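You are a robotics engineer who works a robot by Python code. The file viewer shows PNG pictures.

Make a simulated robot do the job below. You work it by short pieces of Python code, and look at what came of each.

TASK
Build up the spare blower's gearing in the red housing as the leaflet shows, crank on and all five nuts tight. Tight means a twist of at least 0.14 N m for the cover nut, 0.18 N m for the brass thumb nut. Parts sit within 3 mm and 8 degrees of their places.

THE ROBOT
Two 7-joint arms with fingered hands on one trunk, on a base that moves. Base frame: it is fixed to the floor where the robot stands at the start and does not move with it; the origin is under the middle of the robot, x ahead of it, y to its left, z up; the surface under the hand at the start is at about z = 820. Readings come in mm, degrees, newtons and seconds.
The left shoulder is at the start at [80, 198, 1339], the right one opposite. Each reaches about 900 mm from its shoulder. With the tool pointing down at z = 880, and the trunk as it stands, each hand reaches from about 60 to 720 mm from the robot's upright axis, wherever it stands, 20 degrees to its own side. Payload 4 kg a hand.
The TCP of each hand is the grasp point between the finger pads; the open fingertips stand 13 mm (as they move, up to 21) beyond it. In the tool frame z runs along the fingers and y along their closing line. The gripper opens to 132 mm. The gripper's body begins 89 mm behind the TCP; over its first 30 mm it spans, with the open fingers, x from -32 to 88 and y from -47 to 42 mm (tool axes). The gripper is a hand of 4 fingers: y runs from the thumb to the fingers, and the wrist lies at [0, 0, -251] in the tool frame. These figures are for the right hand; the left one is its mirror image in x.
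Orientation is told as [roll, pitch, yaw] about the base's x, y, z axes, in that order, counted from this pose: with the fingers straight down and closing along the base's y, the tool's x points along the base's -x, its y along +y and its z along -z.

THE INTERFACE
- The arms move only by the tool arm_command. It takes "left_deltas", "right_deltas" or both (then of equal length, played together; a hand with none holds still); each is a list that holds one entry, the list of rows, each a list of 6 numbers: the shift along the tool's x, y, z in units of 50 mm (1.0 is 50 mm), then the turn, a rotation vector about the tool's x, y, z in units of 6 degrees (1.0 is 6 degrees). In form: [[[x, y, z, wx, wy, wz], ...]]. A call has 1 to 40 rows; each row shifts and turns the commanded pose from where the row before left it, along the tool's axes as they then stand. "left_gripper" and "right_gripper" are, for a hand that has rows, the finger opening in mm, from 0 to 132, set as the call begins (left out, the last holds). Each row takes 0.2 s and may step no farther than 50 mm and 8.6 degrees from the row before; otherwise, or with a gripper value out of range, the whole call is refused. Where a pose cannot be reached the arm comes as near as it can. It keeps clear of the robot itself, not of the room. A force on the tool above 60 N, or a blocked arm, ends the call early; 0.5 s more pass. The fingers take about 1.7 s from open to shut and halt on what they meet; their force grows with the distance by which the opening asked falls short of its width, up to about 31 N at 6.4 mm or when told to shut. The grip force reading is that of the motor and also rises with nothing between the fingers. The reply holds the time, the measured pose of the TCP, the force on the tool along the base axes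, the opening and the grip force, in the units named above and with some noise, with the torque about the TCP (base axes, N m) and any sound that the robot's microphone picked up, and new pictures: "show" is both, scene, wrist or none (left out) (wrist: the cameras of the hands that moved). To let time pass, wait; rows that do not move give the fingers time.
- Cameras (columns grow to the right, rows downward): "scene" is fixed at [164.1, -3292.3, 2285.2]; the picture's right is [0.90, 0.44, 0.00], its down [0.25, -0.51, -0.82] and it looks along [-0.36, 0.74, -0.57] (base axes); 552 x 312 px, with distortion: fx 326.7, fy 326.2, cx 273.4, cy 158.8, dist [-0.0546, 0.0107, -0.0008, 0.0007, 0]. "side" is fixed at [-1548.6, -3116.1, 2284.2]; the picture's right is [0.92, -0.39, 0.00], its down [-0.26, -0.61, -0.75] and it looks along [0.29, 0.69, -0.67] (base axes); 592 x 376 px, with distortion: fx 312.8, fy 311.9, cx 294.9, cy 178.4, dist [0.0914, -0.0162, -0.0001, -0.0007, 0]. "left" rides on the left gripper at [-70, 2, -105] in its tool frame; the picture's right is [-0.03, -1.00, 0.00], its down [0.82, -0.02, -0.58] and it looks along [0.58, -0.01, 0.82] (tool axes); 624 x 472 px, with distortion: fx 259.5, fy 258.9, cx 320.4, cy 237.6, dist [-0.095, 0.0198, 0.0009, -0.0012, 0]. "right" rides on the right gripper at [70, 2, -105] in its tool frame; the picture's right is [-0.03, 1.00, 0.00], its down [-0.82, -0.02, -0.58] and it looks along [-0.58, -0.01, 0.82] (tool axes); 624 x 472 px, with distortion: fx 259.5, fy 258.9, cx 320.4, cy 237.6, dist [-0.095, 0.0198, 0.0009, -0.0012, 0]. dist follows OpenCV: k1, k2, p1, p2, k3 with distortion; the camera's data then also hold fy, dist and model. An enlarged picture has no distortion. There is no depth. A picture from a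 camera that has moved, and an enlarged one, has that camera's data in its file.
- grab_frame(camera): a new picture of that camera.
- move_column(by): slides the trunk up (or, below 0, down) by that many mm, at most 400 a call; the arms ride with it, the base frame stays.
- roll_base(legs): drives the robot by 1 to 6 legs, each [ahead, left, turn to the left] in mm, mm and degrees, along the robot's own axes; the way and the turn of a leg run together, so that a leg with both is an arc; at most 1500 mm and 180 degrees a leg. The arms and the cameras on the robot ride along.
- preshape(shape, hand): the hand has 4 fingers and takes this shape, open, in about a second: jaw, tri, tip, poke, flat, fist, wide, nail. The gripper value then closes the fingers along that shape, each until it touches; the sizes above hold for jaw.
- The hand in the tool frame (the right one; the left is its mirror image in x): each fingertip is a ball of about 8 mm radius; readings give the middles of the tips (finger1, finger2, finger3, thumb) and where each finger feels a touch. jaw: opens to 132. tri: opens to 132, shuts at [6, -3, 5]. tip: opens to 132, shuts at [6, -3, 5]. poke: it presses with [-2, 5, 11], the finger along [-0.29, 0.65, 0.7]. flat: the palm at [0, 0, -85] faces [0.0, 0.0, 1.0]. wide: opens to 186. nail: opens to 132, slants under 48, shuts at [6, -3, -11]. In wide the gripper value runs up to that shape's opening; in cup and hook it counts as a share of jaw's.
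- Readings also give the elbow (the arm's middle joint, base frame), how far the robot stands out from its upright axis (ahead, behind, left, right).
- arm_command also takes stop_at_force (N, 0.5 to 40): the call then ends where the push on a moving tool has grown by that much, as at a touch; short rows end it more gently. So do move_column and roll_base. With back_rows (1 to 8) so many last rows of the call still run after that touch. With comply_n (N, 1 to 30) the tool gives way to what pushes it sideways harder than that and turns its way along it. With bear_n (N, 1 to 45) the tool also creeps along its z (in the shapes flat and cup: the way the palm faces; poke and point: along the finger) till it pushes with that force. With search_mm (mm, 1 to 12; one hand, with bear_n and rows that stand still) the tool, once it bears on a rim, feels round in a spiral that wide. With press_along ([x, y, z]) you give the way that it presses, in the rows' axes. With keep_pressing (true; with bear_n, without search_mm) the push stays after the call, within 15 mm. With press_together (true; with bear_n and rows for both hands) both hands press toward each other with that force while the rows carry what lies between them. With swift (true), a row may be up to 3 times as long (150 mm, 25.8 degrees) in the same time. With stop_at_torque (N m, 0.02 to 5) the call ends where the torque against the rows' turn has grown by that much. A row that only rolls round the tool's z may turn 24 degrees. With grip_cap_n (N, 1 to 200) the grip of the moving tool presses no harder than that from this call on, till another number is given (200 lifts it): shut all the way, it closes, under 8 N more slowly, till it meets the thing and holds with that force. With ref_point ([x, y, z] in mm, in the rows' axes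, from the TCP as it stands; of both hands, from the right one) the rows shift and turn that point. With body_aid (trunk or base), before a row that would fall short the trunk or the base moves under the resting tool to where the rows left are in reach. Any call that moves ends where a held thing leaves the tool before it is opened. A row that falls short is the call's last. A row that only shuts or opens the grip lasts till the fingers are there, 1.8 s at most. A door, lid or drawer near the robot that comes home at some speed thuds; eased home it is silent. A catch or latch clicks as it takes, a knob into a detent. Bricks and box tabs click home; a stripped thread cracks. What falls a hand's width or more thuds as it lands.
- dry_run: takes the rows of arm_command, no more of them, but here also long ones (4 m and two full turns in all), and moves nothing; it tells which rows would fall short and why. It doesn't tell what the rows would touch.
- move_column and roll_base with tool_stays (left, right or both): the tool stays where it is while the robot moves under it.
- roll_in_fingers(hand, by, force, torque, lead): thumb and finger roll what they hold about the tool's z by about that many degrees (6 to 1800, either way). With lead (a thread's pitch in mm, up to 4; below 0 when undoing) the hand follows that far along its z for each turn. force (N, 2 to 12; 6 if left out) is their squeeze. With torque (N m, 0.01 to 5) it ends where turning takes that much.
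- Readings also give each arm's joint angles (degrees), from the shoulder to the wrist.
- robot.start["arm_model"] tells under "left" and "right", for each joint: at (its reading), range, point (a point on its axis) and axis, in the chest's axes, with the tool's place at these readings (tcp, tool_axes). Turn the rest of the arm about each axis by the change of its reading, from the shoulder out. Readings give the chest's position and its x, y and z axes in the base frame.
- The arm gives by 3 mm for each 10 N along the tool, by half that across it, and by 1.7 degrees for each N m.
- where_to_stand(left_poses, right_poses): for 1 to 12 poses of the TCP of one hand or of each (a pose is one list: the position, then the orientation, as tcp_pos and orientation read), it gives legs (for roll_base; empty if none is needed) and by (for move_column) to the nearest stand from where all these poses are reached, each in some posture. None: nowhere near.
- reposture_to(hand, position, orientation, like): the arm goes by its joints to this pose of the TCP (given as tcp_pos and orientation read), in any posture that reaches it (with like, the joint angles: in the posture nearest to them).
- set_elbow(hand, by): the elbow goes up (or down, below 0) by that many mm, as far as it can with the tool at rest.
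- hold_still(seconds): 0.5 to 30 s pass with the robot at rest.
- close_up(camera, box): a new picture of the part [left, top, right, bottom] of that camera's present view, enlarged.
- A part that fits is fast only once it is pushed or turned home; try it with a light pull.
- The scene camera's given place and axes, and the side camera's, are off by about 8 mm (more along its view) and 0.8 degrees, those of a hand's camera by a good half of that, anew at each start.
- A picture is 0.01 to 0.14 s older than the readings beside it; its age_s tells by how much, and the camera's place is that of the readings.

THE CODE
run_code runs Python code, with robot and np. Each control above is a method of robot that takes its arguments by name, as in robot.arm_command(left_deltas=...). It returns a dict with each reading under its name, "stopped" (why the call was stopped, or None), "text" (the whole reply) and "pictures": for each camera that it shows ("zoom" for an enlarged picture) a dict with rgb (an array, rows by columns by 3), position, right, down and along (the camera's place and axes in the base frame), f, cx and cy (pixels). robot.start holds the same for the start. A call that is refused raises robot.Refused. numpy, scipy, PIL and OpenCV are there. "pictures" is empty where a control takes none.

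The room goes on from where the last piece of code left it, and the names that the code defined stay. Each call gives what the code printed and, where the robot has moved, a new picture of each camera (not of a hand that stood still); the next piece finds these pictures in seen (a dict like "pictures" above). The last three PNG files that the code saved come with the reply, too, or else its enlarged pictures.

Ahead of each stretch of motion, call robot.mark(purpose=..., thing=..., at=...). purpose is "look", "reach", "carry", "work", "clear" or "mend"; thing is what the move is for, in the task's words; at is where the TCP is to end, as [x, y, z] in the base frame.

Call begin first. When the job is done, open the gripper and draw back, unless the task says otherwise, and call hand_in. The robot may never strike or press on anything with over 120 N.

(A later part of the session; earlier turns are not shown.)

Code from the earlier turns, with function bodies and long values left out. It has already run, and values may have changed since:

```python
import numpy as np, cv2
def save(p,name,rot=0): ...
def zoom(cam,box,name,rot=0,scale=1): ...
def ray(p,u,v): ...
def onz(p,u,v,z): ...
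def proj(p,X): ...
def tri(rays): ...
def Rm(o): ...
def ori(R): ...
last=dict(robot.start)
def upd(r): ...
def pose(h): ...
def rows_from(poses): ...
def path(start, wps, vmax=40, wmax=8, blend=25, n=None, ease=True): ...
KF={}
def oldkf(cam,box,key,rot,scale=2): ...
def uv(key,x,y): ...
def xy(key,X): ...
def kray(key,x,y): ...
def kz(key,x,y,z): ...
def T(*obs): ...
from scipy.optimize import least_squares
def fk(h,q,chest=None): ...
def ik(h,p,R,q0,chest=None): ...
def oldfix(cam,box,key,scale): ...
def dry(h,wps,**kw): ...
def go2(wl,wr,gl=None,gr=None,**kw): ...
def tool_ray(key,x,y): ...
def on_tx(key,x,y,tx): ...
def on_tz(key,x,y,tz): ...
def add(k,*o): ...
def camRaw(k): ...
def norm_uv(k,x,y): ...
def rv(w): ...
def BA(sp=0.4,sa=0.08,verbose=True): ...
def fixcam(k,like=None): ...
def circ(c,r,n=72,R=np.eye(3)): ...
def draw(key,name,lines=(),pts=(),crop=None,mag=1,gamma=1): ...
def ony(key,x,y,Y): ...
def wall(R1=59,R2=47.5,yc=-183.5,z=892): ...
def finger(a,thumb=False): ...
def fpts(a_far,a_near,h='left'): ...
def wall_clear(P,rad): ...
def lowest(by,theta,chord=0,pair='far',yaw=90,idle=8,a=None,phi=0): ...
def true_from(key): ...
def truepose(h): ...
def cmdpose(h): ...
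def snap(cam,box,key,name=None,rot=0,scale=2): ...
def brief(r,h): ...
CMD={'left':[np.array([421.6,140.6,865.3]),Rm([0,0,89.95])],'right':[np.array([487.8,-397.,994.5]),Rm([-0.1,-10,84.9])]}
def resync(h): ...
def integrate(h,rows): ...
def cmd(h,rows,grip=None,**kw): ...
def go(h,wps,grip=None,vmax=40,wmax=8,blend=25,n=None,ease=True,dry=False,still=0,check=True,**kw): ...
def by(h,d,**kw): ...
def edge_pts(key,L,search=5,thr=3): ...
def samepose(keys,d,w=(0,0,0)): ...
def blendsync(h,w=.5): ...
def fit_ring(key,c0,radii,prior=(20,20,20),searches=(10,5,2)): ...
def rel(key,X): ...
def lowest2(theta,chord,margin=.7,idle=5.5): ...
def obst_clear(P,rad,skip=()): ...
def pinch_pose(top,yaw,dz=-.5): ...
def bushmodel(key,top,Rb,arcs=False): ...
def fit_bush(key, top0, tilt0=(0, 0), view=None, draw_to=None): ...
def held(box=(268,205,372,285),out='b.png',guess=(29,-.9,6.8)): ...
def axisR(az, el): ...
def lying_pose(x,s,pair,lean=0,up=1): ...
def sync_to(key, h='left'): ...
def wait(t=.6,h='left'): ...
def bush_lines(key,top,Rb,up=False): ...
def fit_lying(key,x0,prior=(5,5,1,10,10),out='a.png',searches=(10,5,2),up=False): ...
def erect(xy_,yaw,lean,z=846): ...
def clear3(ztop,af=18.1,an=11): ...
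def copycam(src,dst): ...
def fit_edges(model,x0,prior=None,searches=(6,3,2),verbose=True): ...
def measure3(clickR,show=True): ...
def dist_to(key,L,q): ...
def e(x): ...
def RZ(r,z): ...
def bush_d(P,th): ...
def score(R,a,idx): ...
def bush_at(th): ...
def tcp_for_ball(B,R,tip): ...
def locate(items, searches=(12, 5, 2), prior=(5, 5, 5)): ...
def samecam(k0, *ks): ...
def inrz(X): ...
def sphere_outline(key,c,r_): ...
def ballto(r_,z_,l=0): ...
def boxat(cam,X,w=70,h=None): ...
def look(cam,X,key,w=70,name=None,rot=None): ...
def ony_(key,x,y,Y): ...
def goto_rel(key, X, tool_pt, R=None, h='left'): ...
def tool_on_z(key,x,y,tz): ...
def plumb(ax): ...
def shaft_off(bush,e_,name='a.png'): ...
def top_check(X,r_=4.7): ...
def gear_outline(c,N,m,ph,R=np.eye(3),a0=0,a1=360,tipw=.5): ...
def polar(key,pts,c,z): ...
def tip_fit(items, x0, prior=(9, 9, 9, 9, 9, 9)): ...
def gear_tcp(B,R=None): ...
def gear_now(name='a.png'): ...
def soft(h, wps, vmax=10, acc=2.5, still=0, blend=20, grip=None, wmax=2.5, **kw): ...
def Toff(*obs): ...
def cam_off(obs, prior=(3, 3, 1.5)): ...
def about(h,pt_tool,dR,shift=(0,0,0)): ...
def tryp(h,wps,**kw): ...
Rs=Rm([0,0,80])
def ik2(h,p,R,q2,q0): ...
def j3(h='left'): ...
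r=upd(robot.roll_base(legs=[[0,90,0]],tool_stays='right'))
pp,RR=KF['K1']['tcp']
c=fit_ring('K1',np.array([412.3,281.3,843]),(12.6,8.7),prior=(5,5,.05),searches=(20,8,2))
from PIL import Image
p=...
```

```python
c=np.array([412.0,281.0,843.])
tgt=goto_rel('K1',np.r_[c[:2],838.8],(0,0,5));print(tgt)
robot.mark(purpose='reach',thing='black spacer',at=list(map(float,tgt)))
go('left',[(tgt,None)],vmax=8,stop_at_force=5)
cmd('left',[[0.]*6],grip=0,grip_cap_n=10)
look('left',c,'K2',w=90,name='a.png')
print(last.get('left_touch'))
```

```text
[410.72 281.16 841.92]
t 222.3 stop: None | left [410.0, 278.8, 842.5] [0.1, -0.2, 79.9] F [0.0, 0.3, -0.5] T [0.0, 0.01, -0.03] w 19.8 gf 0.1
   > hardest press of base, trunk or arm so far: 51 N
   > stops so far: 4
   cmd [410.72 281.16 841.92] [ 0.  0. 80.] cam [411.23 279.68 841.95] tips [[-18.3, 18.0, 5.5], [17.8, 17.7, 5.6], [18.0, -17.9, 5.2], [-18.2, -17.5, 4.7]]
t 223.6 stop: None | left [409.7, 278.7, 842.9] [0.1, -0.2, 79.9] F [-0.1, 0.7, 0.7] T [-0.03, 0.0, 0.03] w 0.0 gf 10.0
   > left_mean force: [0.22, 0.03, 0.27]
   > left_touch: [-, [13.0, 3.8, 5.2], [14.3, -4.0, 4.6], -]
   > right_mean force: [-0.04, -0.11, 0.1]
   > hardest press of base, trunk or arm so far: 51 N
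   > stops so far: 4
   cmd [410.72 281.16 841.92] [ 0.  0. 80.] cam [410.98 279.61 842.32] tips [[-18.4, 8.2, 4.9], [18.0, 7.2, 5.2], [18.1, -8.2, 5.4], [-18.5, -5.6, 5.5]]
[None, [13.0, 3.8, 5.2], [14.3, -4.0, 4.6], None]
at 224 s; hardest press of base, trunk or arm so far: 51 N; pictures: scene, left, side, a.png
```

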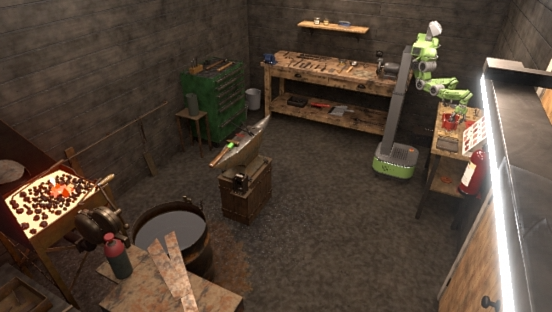

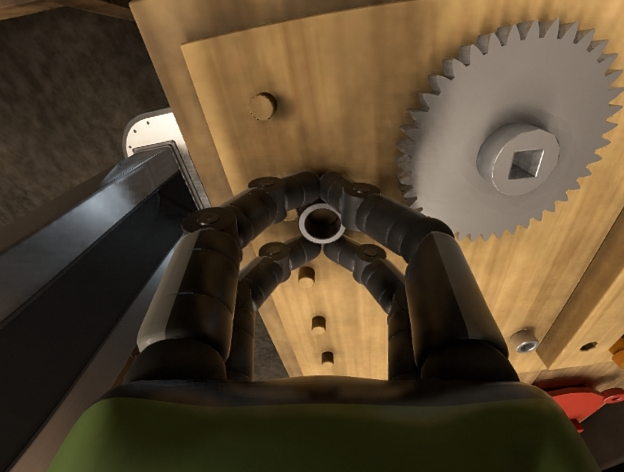

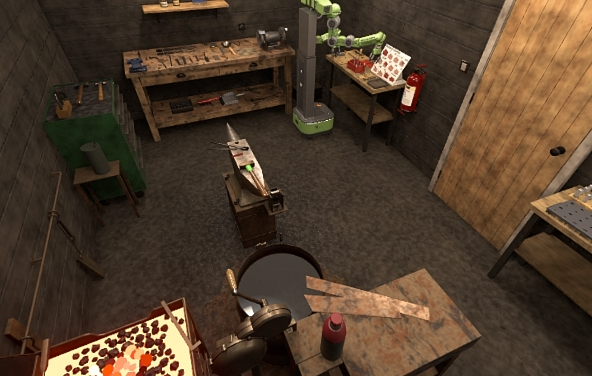

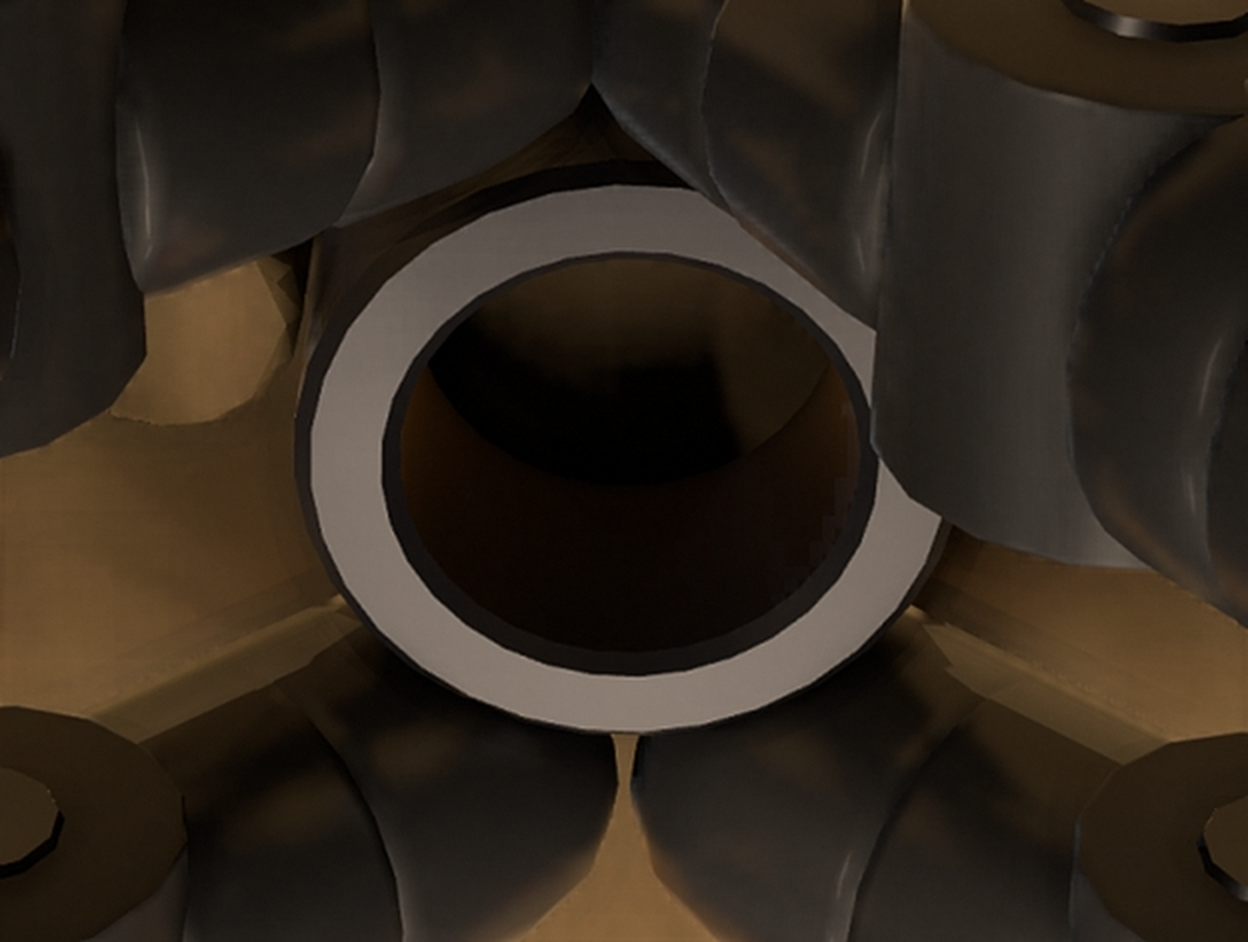

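```python
pp,RR=KF['K2']['tcp']
def ring_pts(key,pts,z):
    P=np.array([kz(key,*q,z) for q in pts])[:,:2]
    s=least_squares(lambda x:np.linalg.norm(P-x[:2],axis=1)-x[2],np.r_[P.mean(0),10]);return s.x,np.abs(s.fun).max()
for z in (842,843,844):
    o=ring_pts('K2',[(311,460),(620,185),(620,733),(400,262),(370,620),(860,655),(940,520),(480,705),(760,712)],z)
    i=ring_pts('K2',[(383,470),(630,252),(630,676),(877,460),(450,320),(450,612),(810,615)],z)
    print(z,o,i,RR.T@(np.r_[o[0][:2],z]-pp))
print(ring_pts('K2',[(296,460),(620,162),(330,590),(925,590)],842.3))
print('bottom',ring_pts('K2',[(430,372),(520,462),(625,487),(740,462),(825,372)],828))
for i in range(3):
    r=upd(robot.hold_still(seconds=.5)) if i==0 else r
print(r['text'].split('left_shape')[1][:300])
```

```text
842 (array([411.56, 279.37,  12.27]), np.float64(0.2520994813087505)) (array([411.57, 279.38,   9.47]), np.float64(0.16108344834390032)) [ 0.14 -0.61  0.32]
843 (array([411.64, 280.01,  12.16]), np.float64(0.24984754326560576)) (array([411.66, 280.02,   9.38]), np.float64(0.15964453248323096)) [-0.51 -0.58 -0.67]
844 (array([411.73, 280.65,  12.05]), np.float64(0.24759560522445767)) (array([411.74, 280.66,   9.3 ]), np.float64(0.15820561656085985)) [-1.17 -0.55 -1.67]
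(array([411.66, 279.93,  12.78]), np.float64(0.15241290270197183))
bottom (array([411.51, 278.43,   8.79]), np.float64(0.08549980291555137))
: tip
left_fingertips: [[-17.9, 7.3, 5.3], [17.3, 6.7, 3.6], [18.1, -5.3, 4.1], [-19.1, -4.1, 4.5]]
left_joint angles: [-2.1, -43.0, 59.6, 86.8, 132.9, 130.0, -55.1]
left_elbow: [105.8, 290.0, 1058.9]
right_tcp_pos: [487.8, -396.4, 995.5]
right_orientation: [-0.1, -10.1, 84.9]
right_wrist_force: [-0
at 224 s; hardest press of base, trunk or arm so far: 51 N; pictures: scene, side
```

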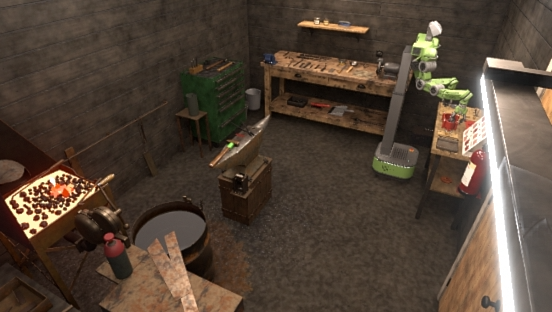

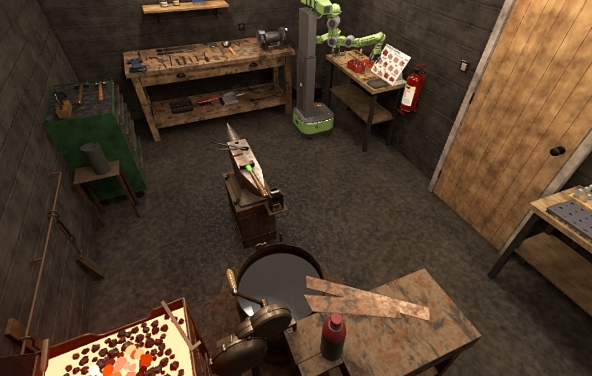

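```python
print(r['text'])
look('left',c,'K2',w=90,name='a.png')
```

```text
t: 224.1
left_tcp_pos: [410.1, 278.7, 842.5]
left_orientation: [0.1, -0.2, 79.9]
left_wrist_force: [1.0, 0.1, 0.9]
left_mean force: [0.29, -0.3, -0.26]
left_ft_torque: [0.02, 0.01, 0.02]
left_width: 0.0
left_finger_force: 10.1
left_shape: tip
left_fingertips: [[-17.9, 7.3, 5.3], [17.3, 6.7, 3.6], [18.1, -5.3, 4.1], [-19.1, -4.1, 4.5]]
left_joint angles: [-2.1, -43.0, 59.6, 86.8, 132.9, 130.0, -55.1]
left_elbow: [105.8, 290.0, 1058.9]
right_tcp_pos: [487.8, -396.4, 995.5]
right_orientation: [-0.1, -10.1, 84.9]
right_wrist_force: [-0.4, -0.1, -1.1]
right_mean force: [0.45, -0.3, 0.18]
right_ft_torque: [-0.04, 0.0, -0.02]
right_width: 25.1
right_finger_force: 0.1
right_shape: jaw
right_fingertips: [[17.7, 21.2, 5.6], [-18.0, 21.3, 6.3], [-18.2, -20.0, 6.0], [18.2, -20.6, 4.7]]
right_joint angles: [44.0, 3.5, 77.7, 28.5, 122.3, 155.4, -102.0]
right_elbow: [265.2, -230.3, 1174.6]
trunk travel left (down, up): [-742.0, 98.0]
robot x, y, heading: [58.7, 90.9, -0.2]
stands out: [493.0, 275.0, 282.0, 606.0]
chest position: [55.6, 91.2, 1331.4]
chest axes: [[1.0, -0.0002, -0.0015], [0.0002, 1.0, 0.0009], [0.0015, -0.0009, 1.0]]
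hardest press of base, trunk or arm so far: 51 N
stops so far: 4
at 224 s; hardest press of base, trunk or arm so far: 51 N; pictures: a.png
```

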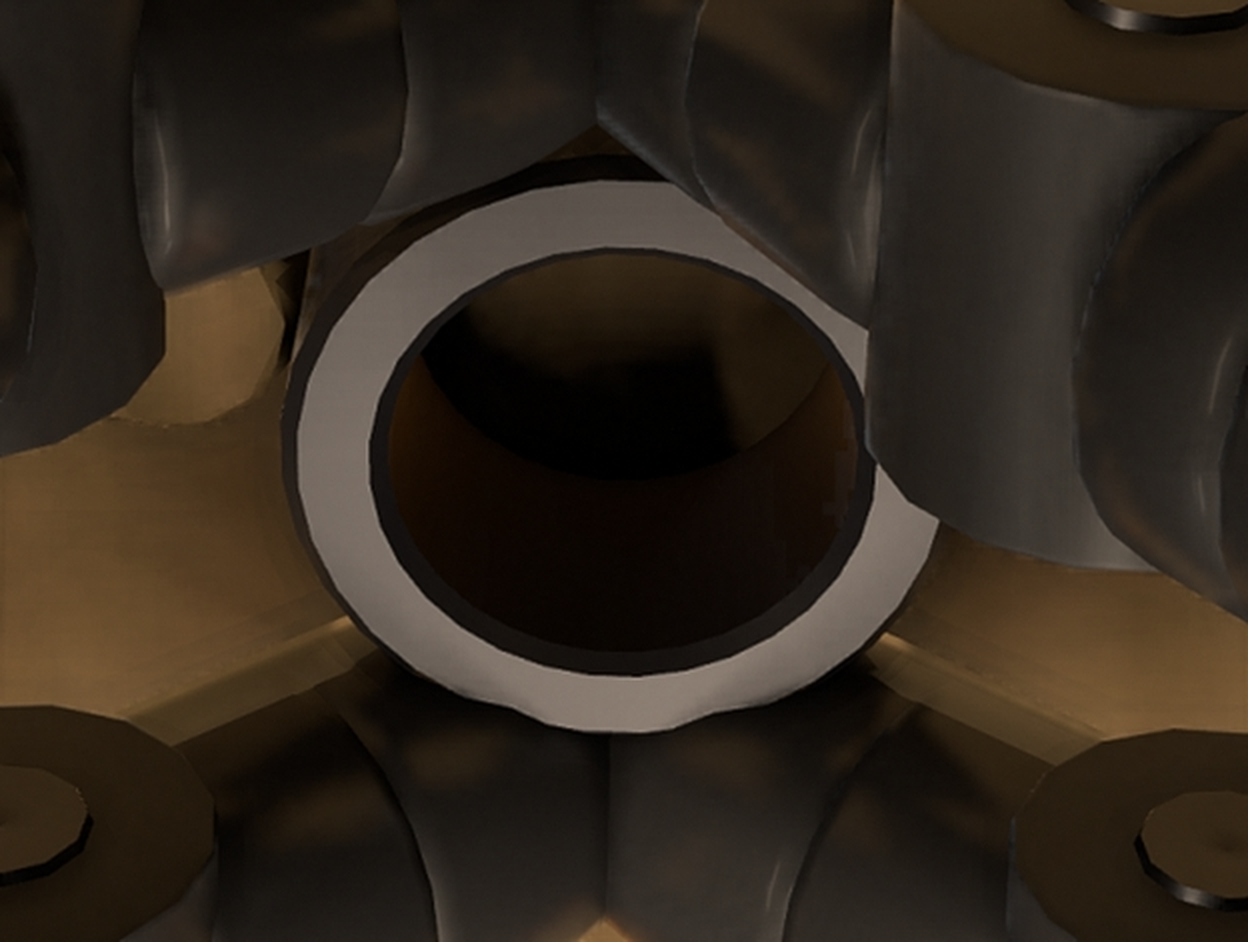

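```python
robot.mark(purpose='carry',thing='black spacer',at=[457.9,-92.6,869])
soft('left',[(CMD['left'][0]+[4,-3,25],None)],vmax=12,acc=4)
snap('left',[275,180,365,270],'K3','a.png');pp,RR=KF['K3']['tcp']
ck=fit_ring('K3',pp+RR@np.array([0,-.3,-1.5]),(12.16,9.38),prior=(3,3,3),searches=(12,5,2));print(RR.T@(ck-pp))
draw('K3','a.png',[circ(ck,12.16),circ(ck,9.38)],gamma=.7)
```

```text
t 225.4 stop: None | left [414.5, 274.4, 867.0] [0.0, -0.2, 79.9] F [0.5, -0.7, -0.6] T [-0.01, -0.04, 0.0] w 0.0 gf 9.7
   > hardest press of base, trunk or arm so far: 51 N
   > stops so far: 4
   cmd [414.72 278.16 866.92] [ 0.  0. 80.] cam [413.82 276.47 866.78] tips [[-17.9, 7.3, 5.3], [17.3, 6.7, 3.6], [18.1, -5.3, 4.1], [-19.1, -4.1, 4.5]]
   fit [413.49 276.69 867.12] inliers 102 / 121
[-0.16  0.36 -0.34]
at 225 s; hardest press of base, trunk or arm so far: 51 N; pictures: scene, left, side, a.png
```

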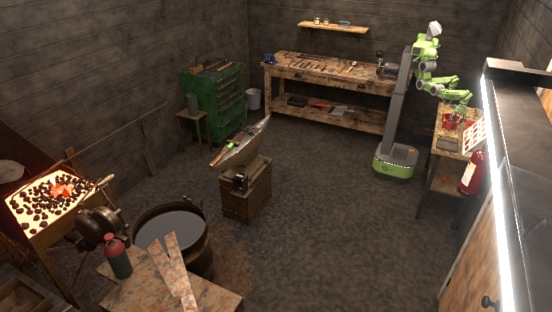

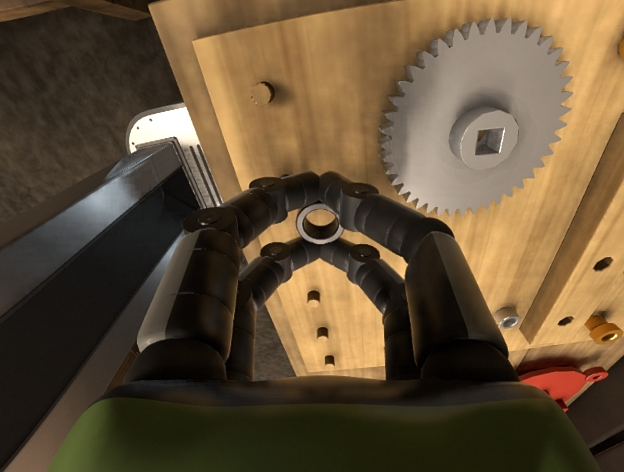

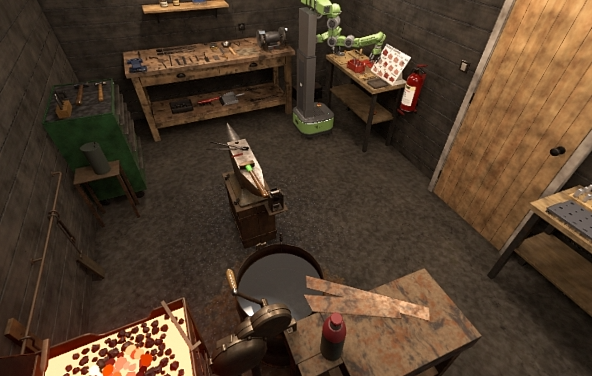

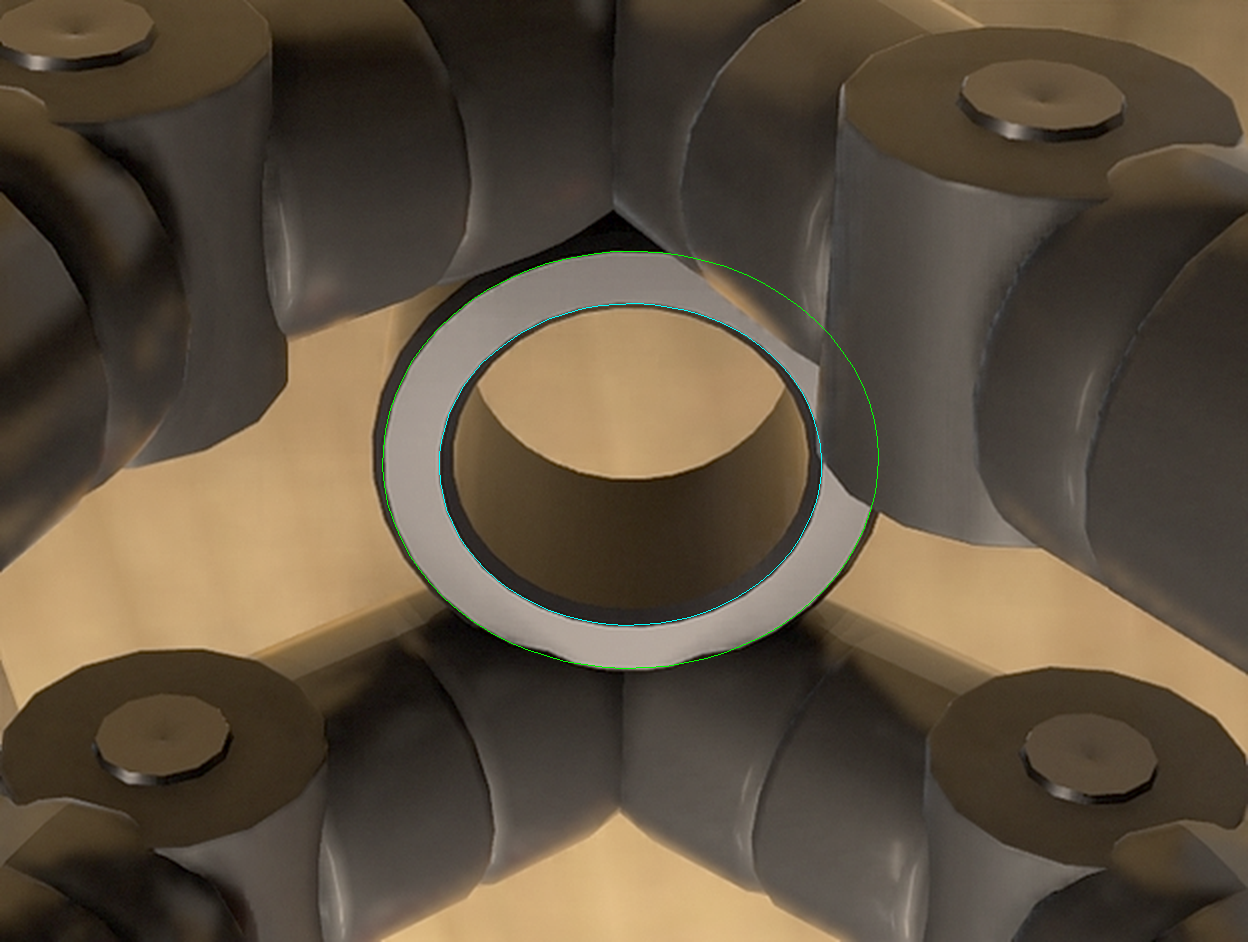

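```python
W=[((440,150,955),[0,0,55]),((457.9,-50,966),[0,0,14]),((457.9,-92.0,958),[0,0,10])]
print(tryp('left',W))
go('left',W,vmax=32,wmax=6,blend=30,still=2)
print(j3())
snap('left',[250,150,390,290],'K4','a.png')
look('right',(457.9,-92,935),'R4',w=45,name='b.png')
```

```text
(11, 'every row is in reach')
t 229.1 stop: None | left [457.5, -92.5, 959.9] [0.3, 0.0, 10.0] F [0.2, -0.7, 0.4] T [-0.04, 0.01, -0.01] w 0.0 gf 10.1
   > left_mean force: [-0.07, -0.37, -0.41]
   > right_mean force: [0.26, -0.08, -0.19]
   > hardest press of base, trunk or arm so far: 51 N
   > stops so far: 4
   cmd [457.9 -92.  958. ] [ 0.  0. 10.] cam [458.39 -92.35 960.48] tips [[-17.9, 7.3, 5.3], [17.3, 6.7, 3.6], [18.1, -5.3, 4.1], [-19.1, -4.1, 4.5]]
[ 155.  266. 1171.]
at 229 s; hardest press of base, trunk or arm so far: 51 N; pictures: scene, left, side, a.png, b.png
```

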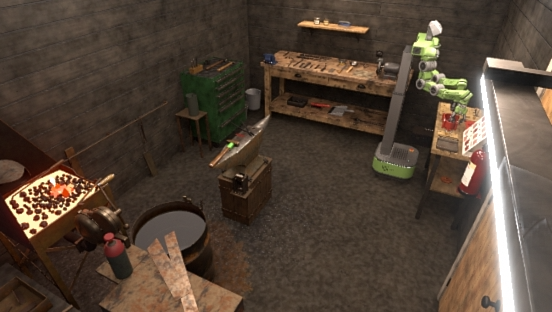

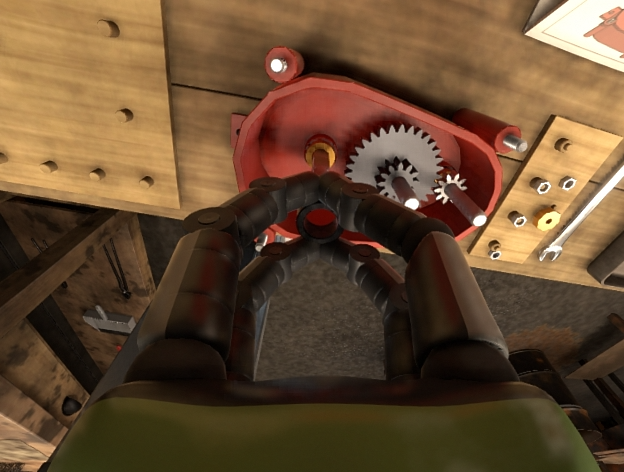

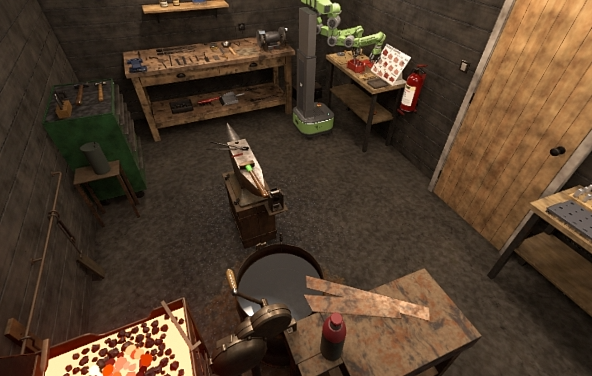

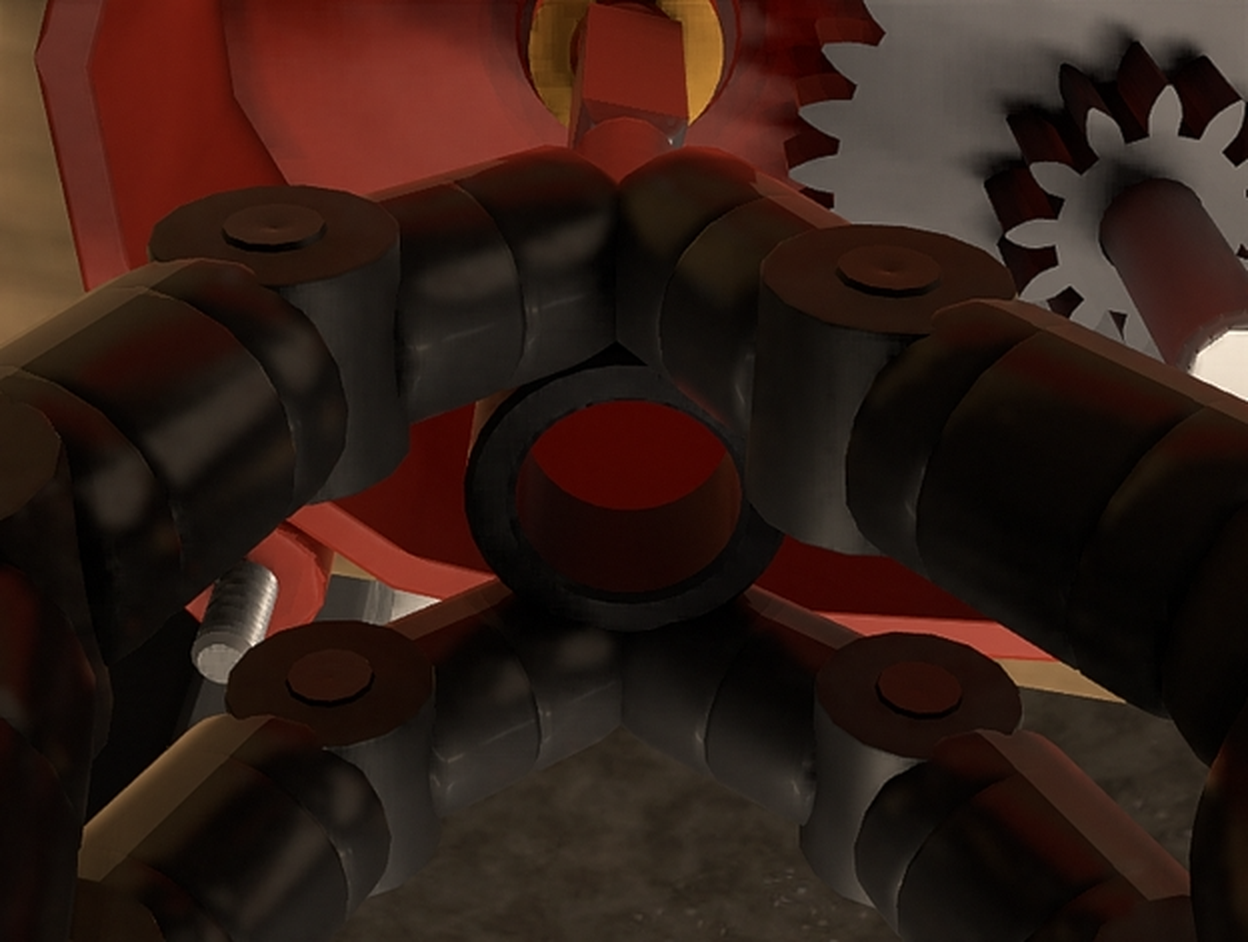

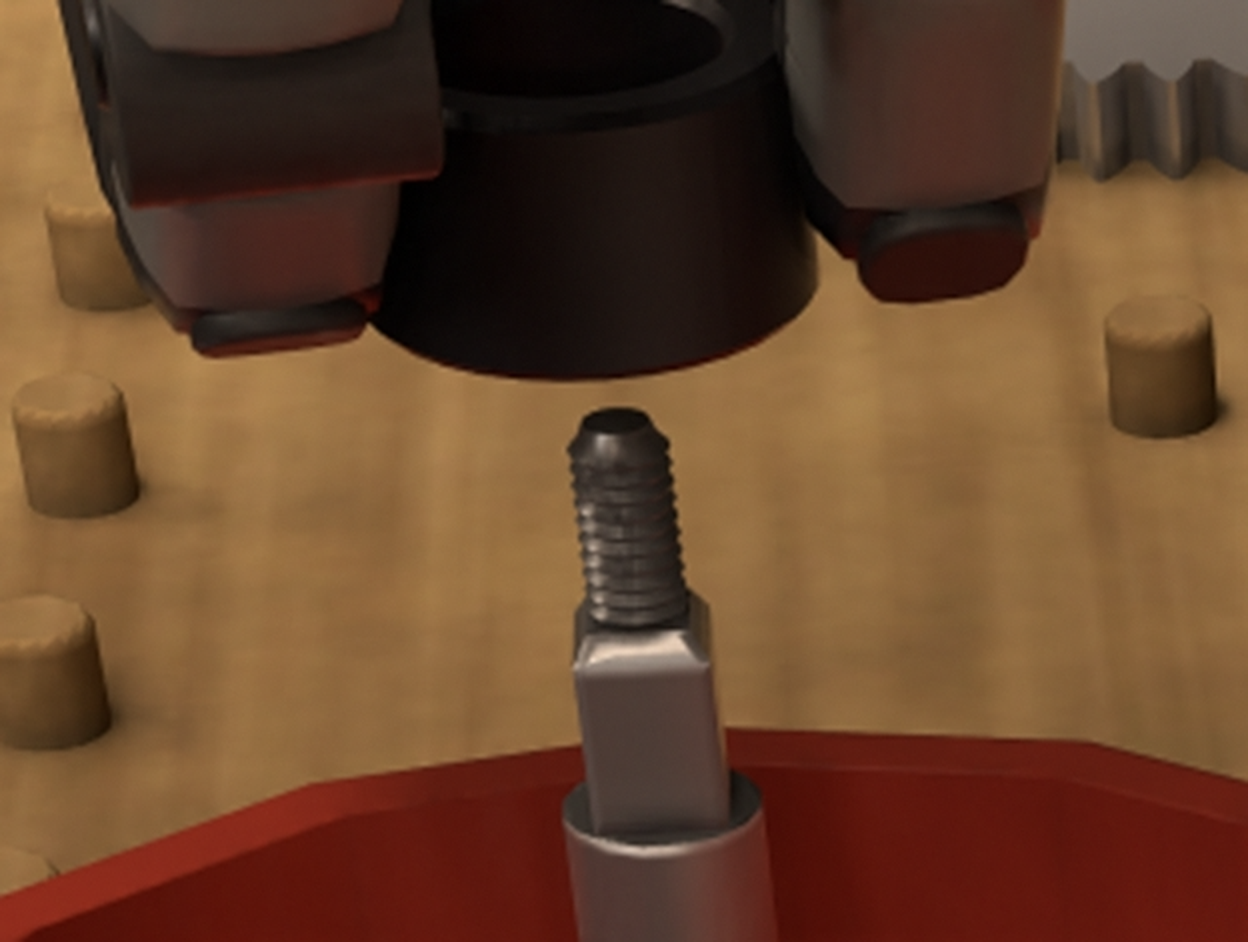

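```python
go('left',[((458.8,-92.0,945),None),((458.8,-92.0,909),None)],vmax=12,blend=5,stop_at_force=4)
snap('left',[260,130,380,270],'K4','a.png')
look('right',(457.9,-92,905),'R4',w=45,name='b.png')
```

```text
t 232.0 stop: None | left [457.2, -94.5, 910.4] [0.3, 0.0, 10.0] F [0.6, -0.2, -0.7] T [-0.01, -0.02, -0.01] w 0.0 gf 10.3
   > hardest press of base, trunk or arm so far: 51 N
   > stops so far: 4
   cmd [458.8 -92.  909. ] [ 0.  0. 10.] cam [458.49 -93.77 910.55] tips [[-17.9, 7.3, 5.3], [17.3, 6.7, 3.6], [18.1, -5.3, 4.1], [-19.1, -4.1, 4.5]]
at 232 s; hardest press of base, trunk or arm so far: 51 N; pictures: scene, left, side, a.png, b.png
```

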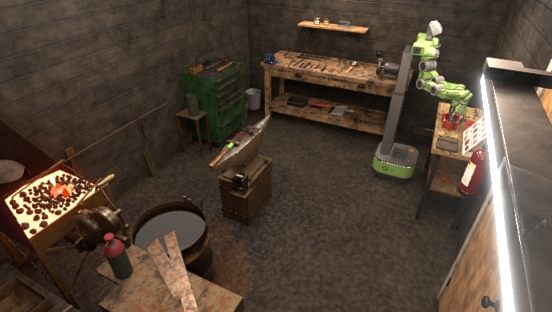

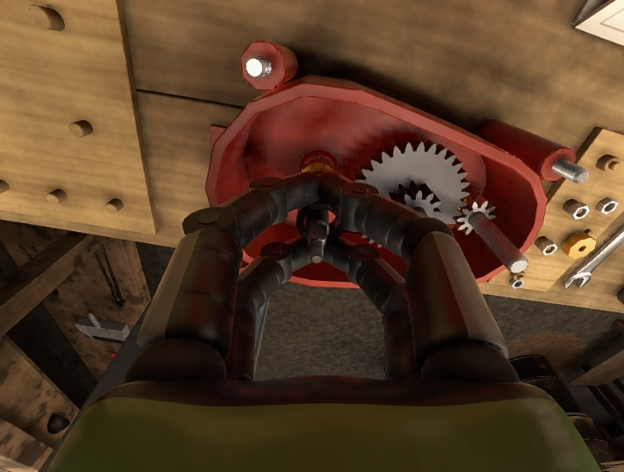

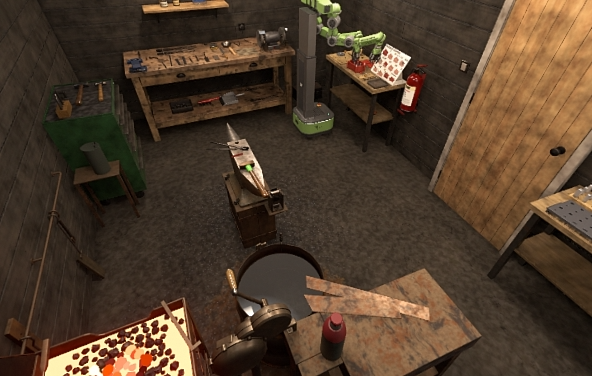

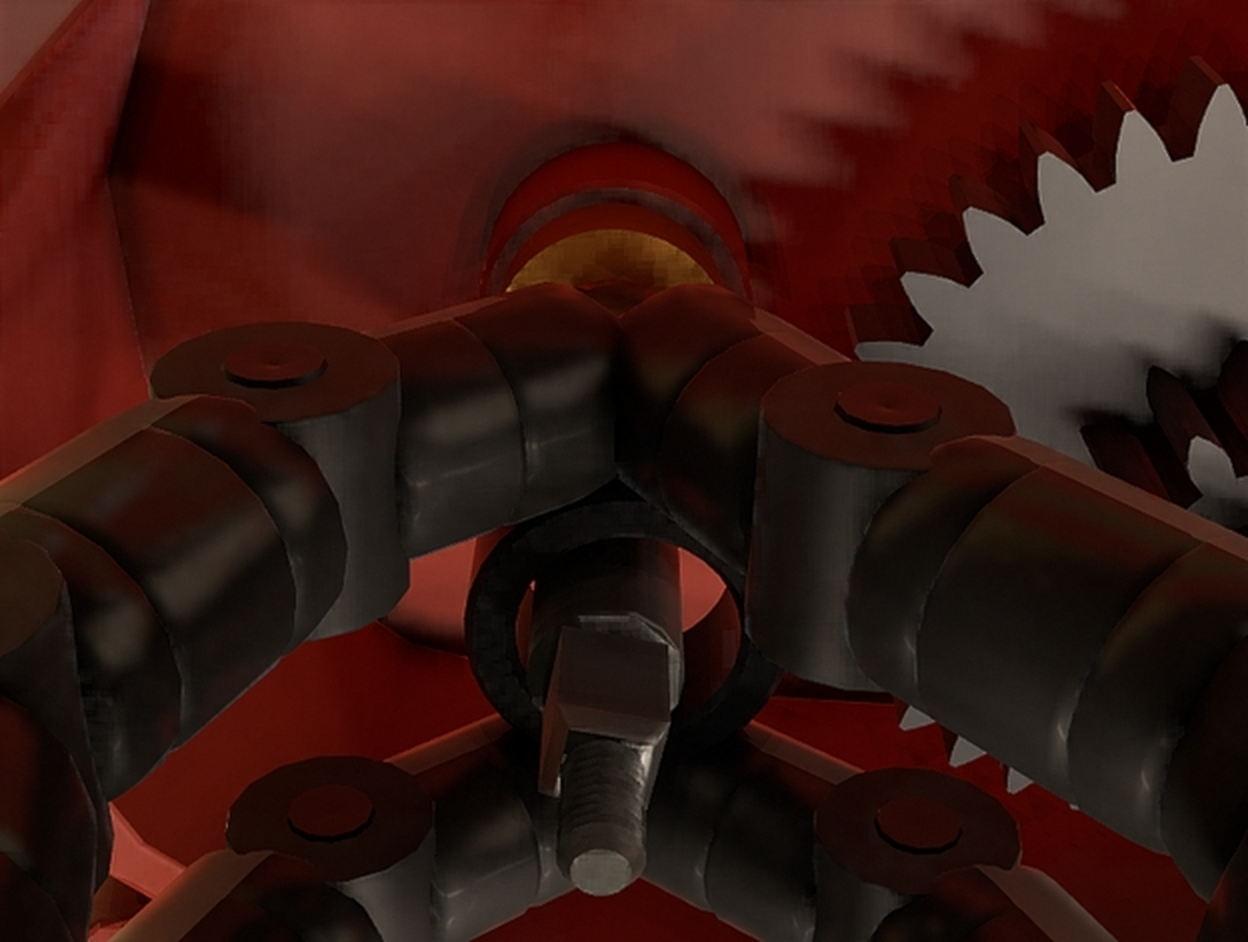

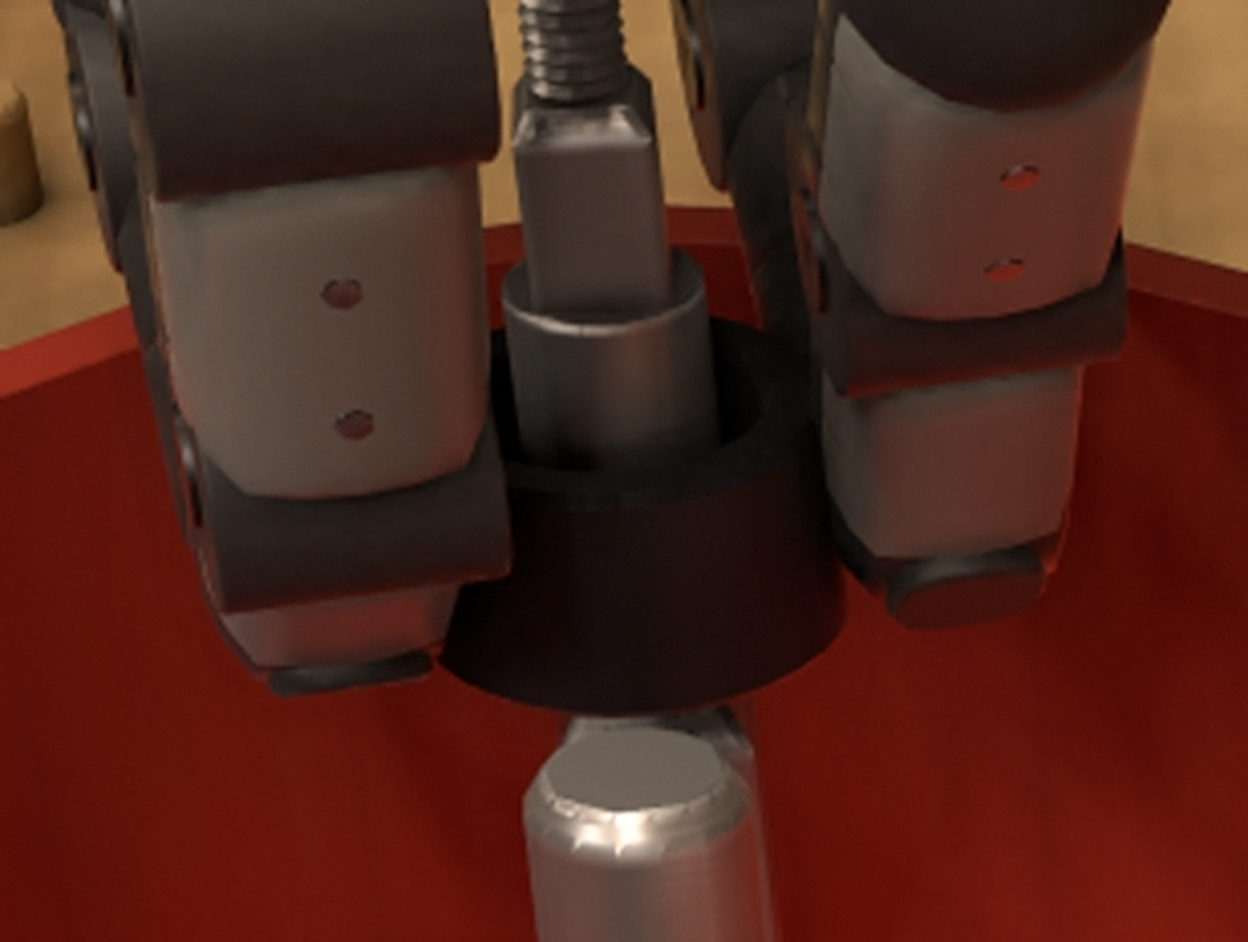

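```python
go('left',[((458.7,-90.4,905.5),None),((458.7,-90.5,865.0),None)],vmax=5,blend=2,stop_at_force=3.5)
snap('left',[260,130,380,270],'K4','a.png')
look('right',(457.9,-92,880),'R4',w=60,name='b.png')
```

```text
t 234.4 stop: None | left [458.1, -93.2, 868.2] [0.2, 0.0, 10.0] F [0.8, 0.7, 1.8] T [-0.03, 0.02, 0.0] w 0.0 gf 7.5
   > hardest press of base, trunk or arm so far: 51 N
   > stops so far: 4
   cmd [458.7 -90.5 865. ] [ 0.  0. 10.] cam [458.9  -91.78 868.97] tips [[-17.9, 7.3, 5.3], [17.3, 6.7, 3.6], [18.1, -5.3, 4.1], [-19.1, -4.1, 4.5]]
at 235 s; hardest press of base, trunk or arm so far: 51 N; pictures: scene, left, side, a.png, b.png
```

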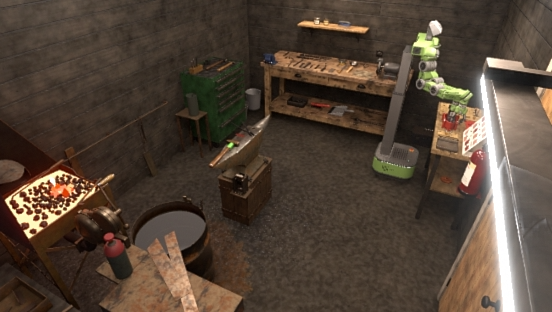

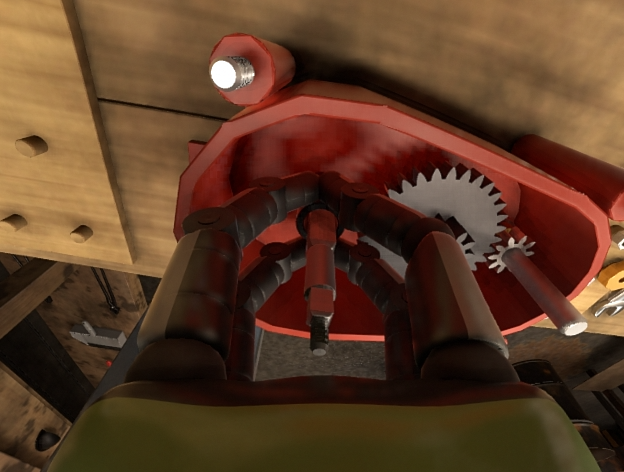

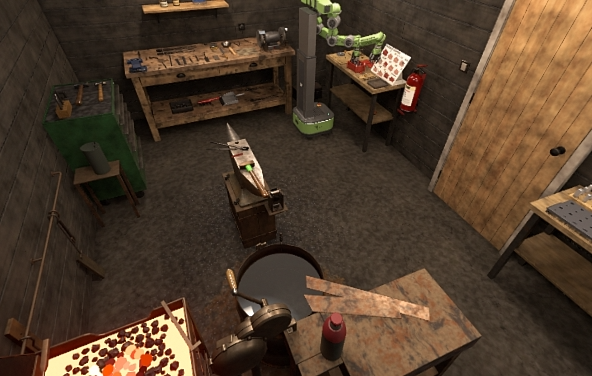

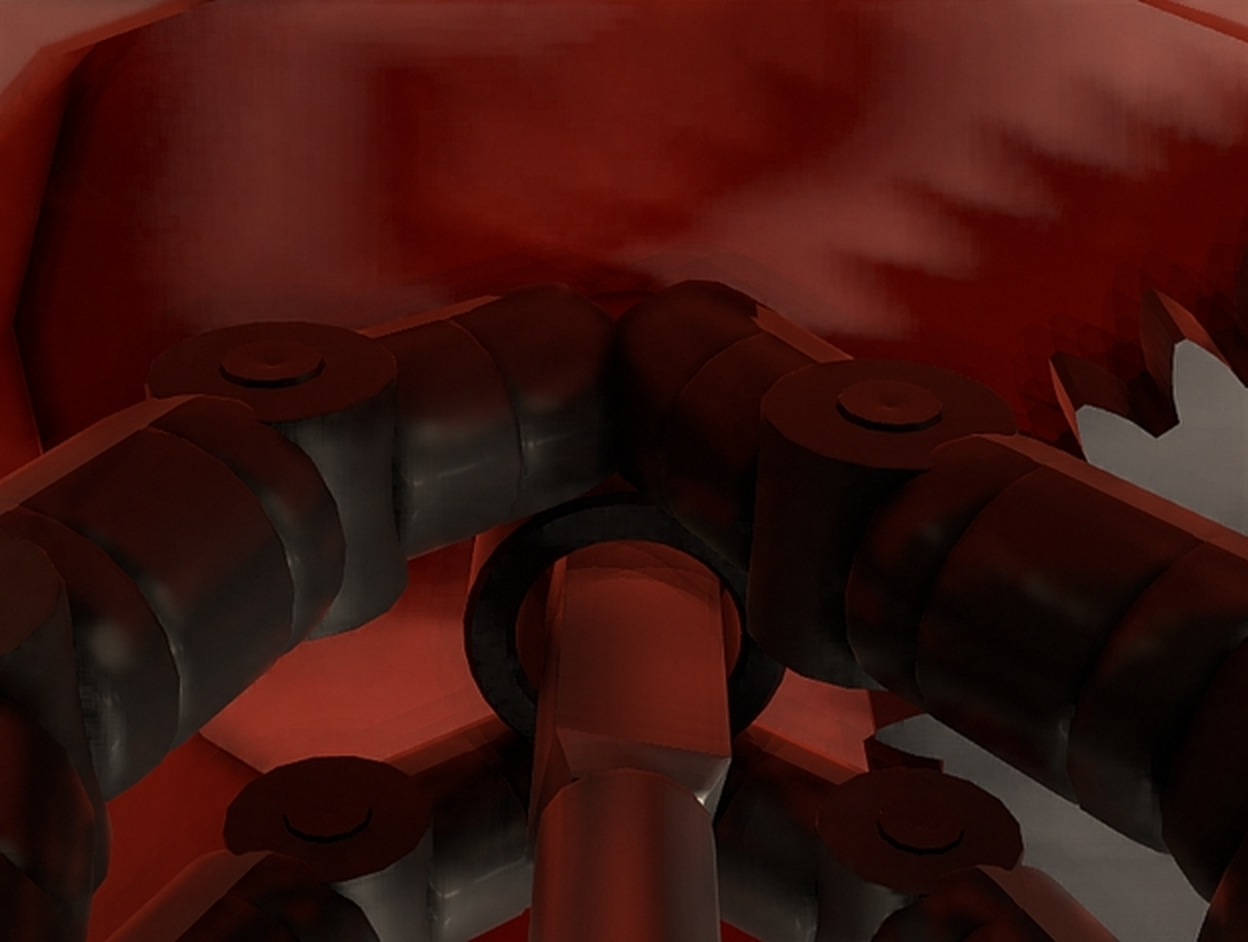

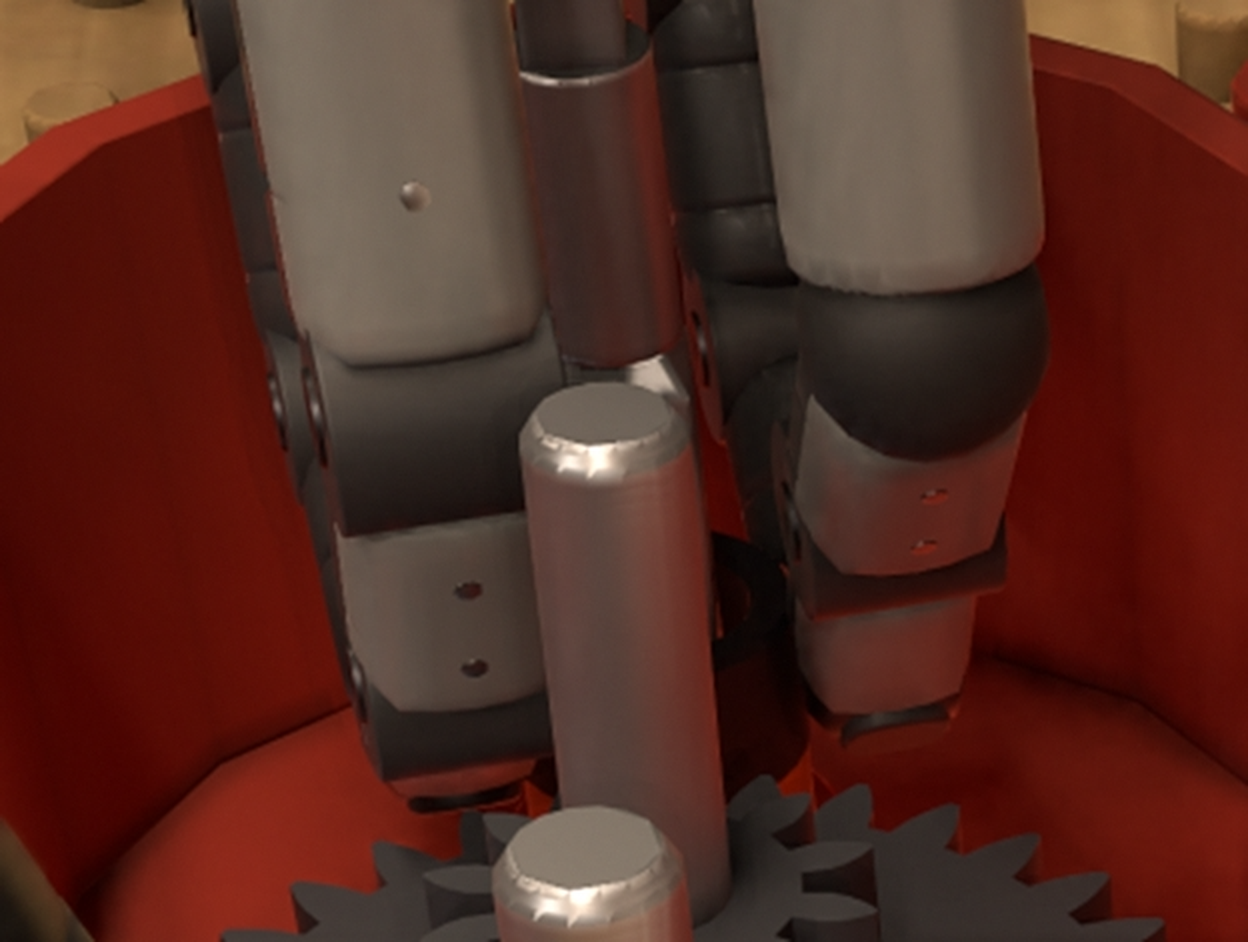

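```python
robot.mark(purpose='clear',thing='black spacer',at=[458.7,-90.5,958])
rows=[[0.]*6]+rows_from(path(CMD['left'],[((458.7,-90.5,958),None)],30,8,5))
cmd('left',rows,grip=6)
snap('left',[270,120,450,255],'K5','a.png')
robot.mark(purpose='reach',thing='steel spacer',at=[554.3,114.9,864])
W=[((490,-10,962),[0,0,16]),((550,105,905),[0,0,29]),((554.3,114.9,864),[0,0,30])]
go('left',W,grip=28,vmax=40,blend=25,still=2)
look('left',(569.9,123.9,836),'P1',w=60,name='b.png')
```

```text
t 236.6 stop: None | left [458.4, -90.8, 959.6] [0.3, 0.0, 10.1] F [-0.7, -0.4, 0.0] T [0.01, -0.01, -0.01] w 6.9 gf 0.1
   > hardest press of base, trunk or arm so far: 51 N
   > stops so far: 4
   cmd [458.7 -90.5 958. ] [ 0.  0. 10.] cam [459.43 -91.04 960.66] tips [[-18.4, 10.2, 5.0], [18.8, 11.1, 5.0], [17.6, -11.4, 5.2], [-19.2, -11.1, 5.3]]
t 239.1 stop: None | left [553.2, 115.1, 866.0] [0.1, 0.2, 29.9] F [0.5, -1.3, 0.4] T [0.01, -0.01, -0.02] w 28.1 gf 0.0
   > left_mean force: [-0.01, 0.46, -0.09]
   > right_mean force: [0.29, -0.02, 0.35]
   > hardest press of base, trunk or arm so far: 51 N
   > stops so far: 4
   cmd [554.3 114.9 864. ] [ 0.  0. 30.] cam [554.74 114.96 867.38] tips [[-17.7, 21.9, 5.3], [18.1, 22.0, 6.8], [18.8, -21.9, 5.6], [-18.2, -21.5, 5.5]]
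at 239 s; hardest press of base, trunk or arm so far: 51 N; pictures: scene, left, side, a.png, b.png
```

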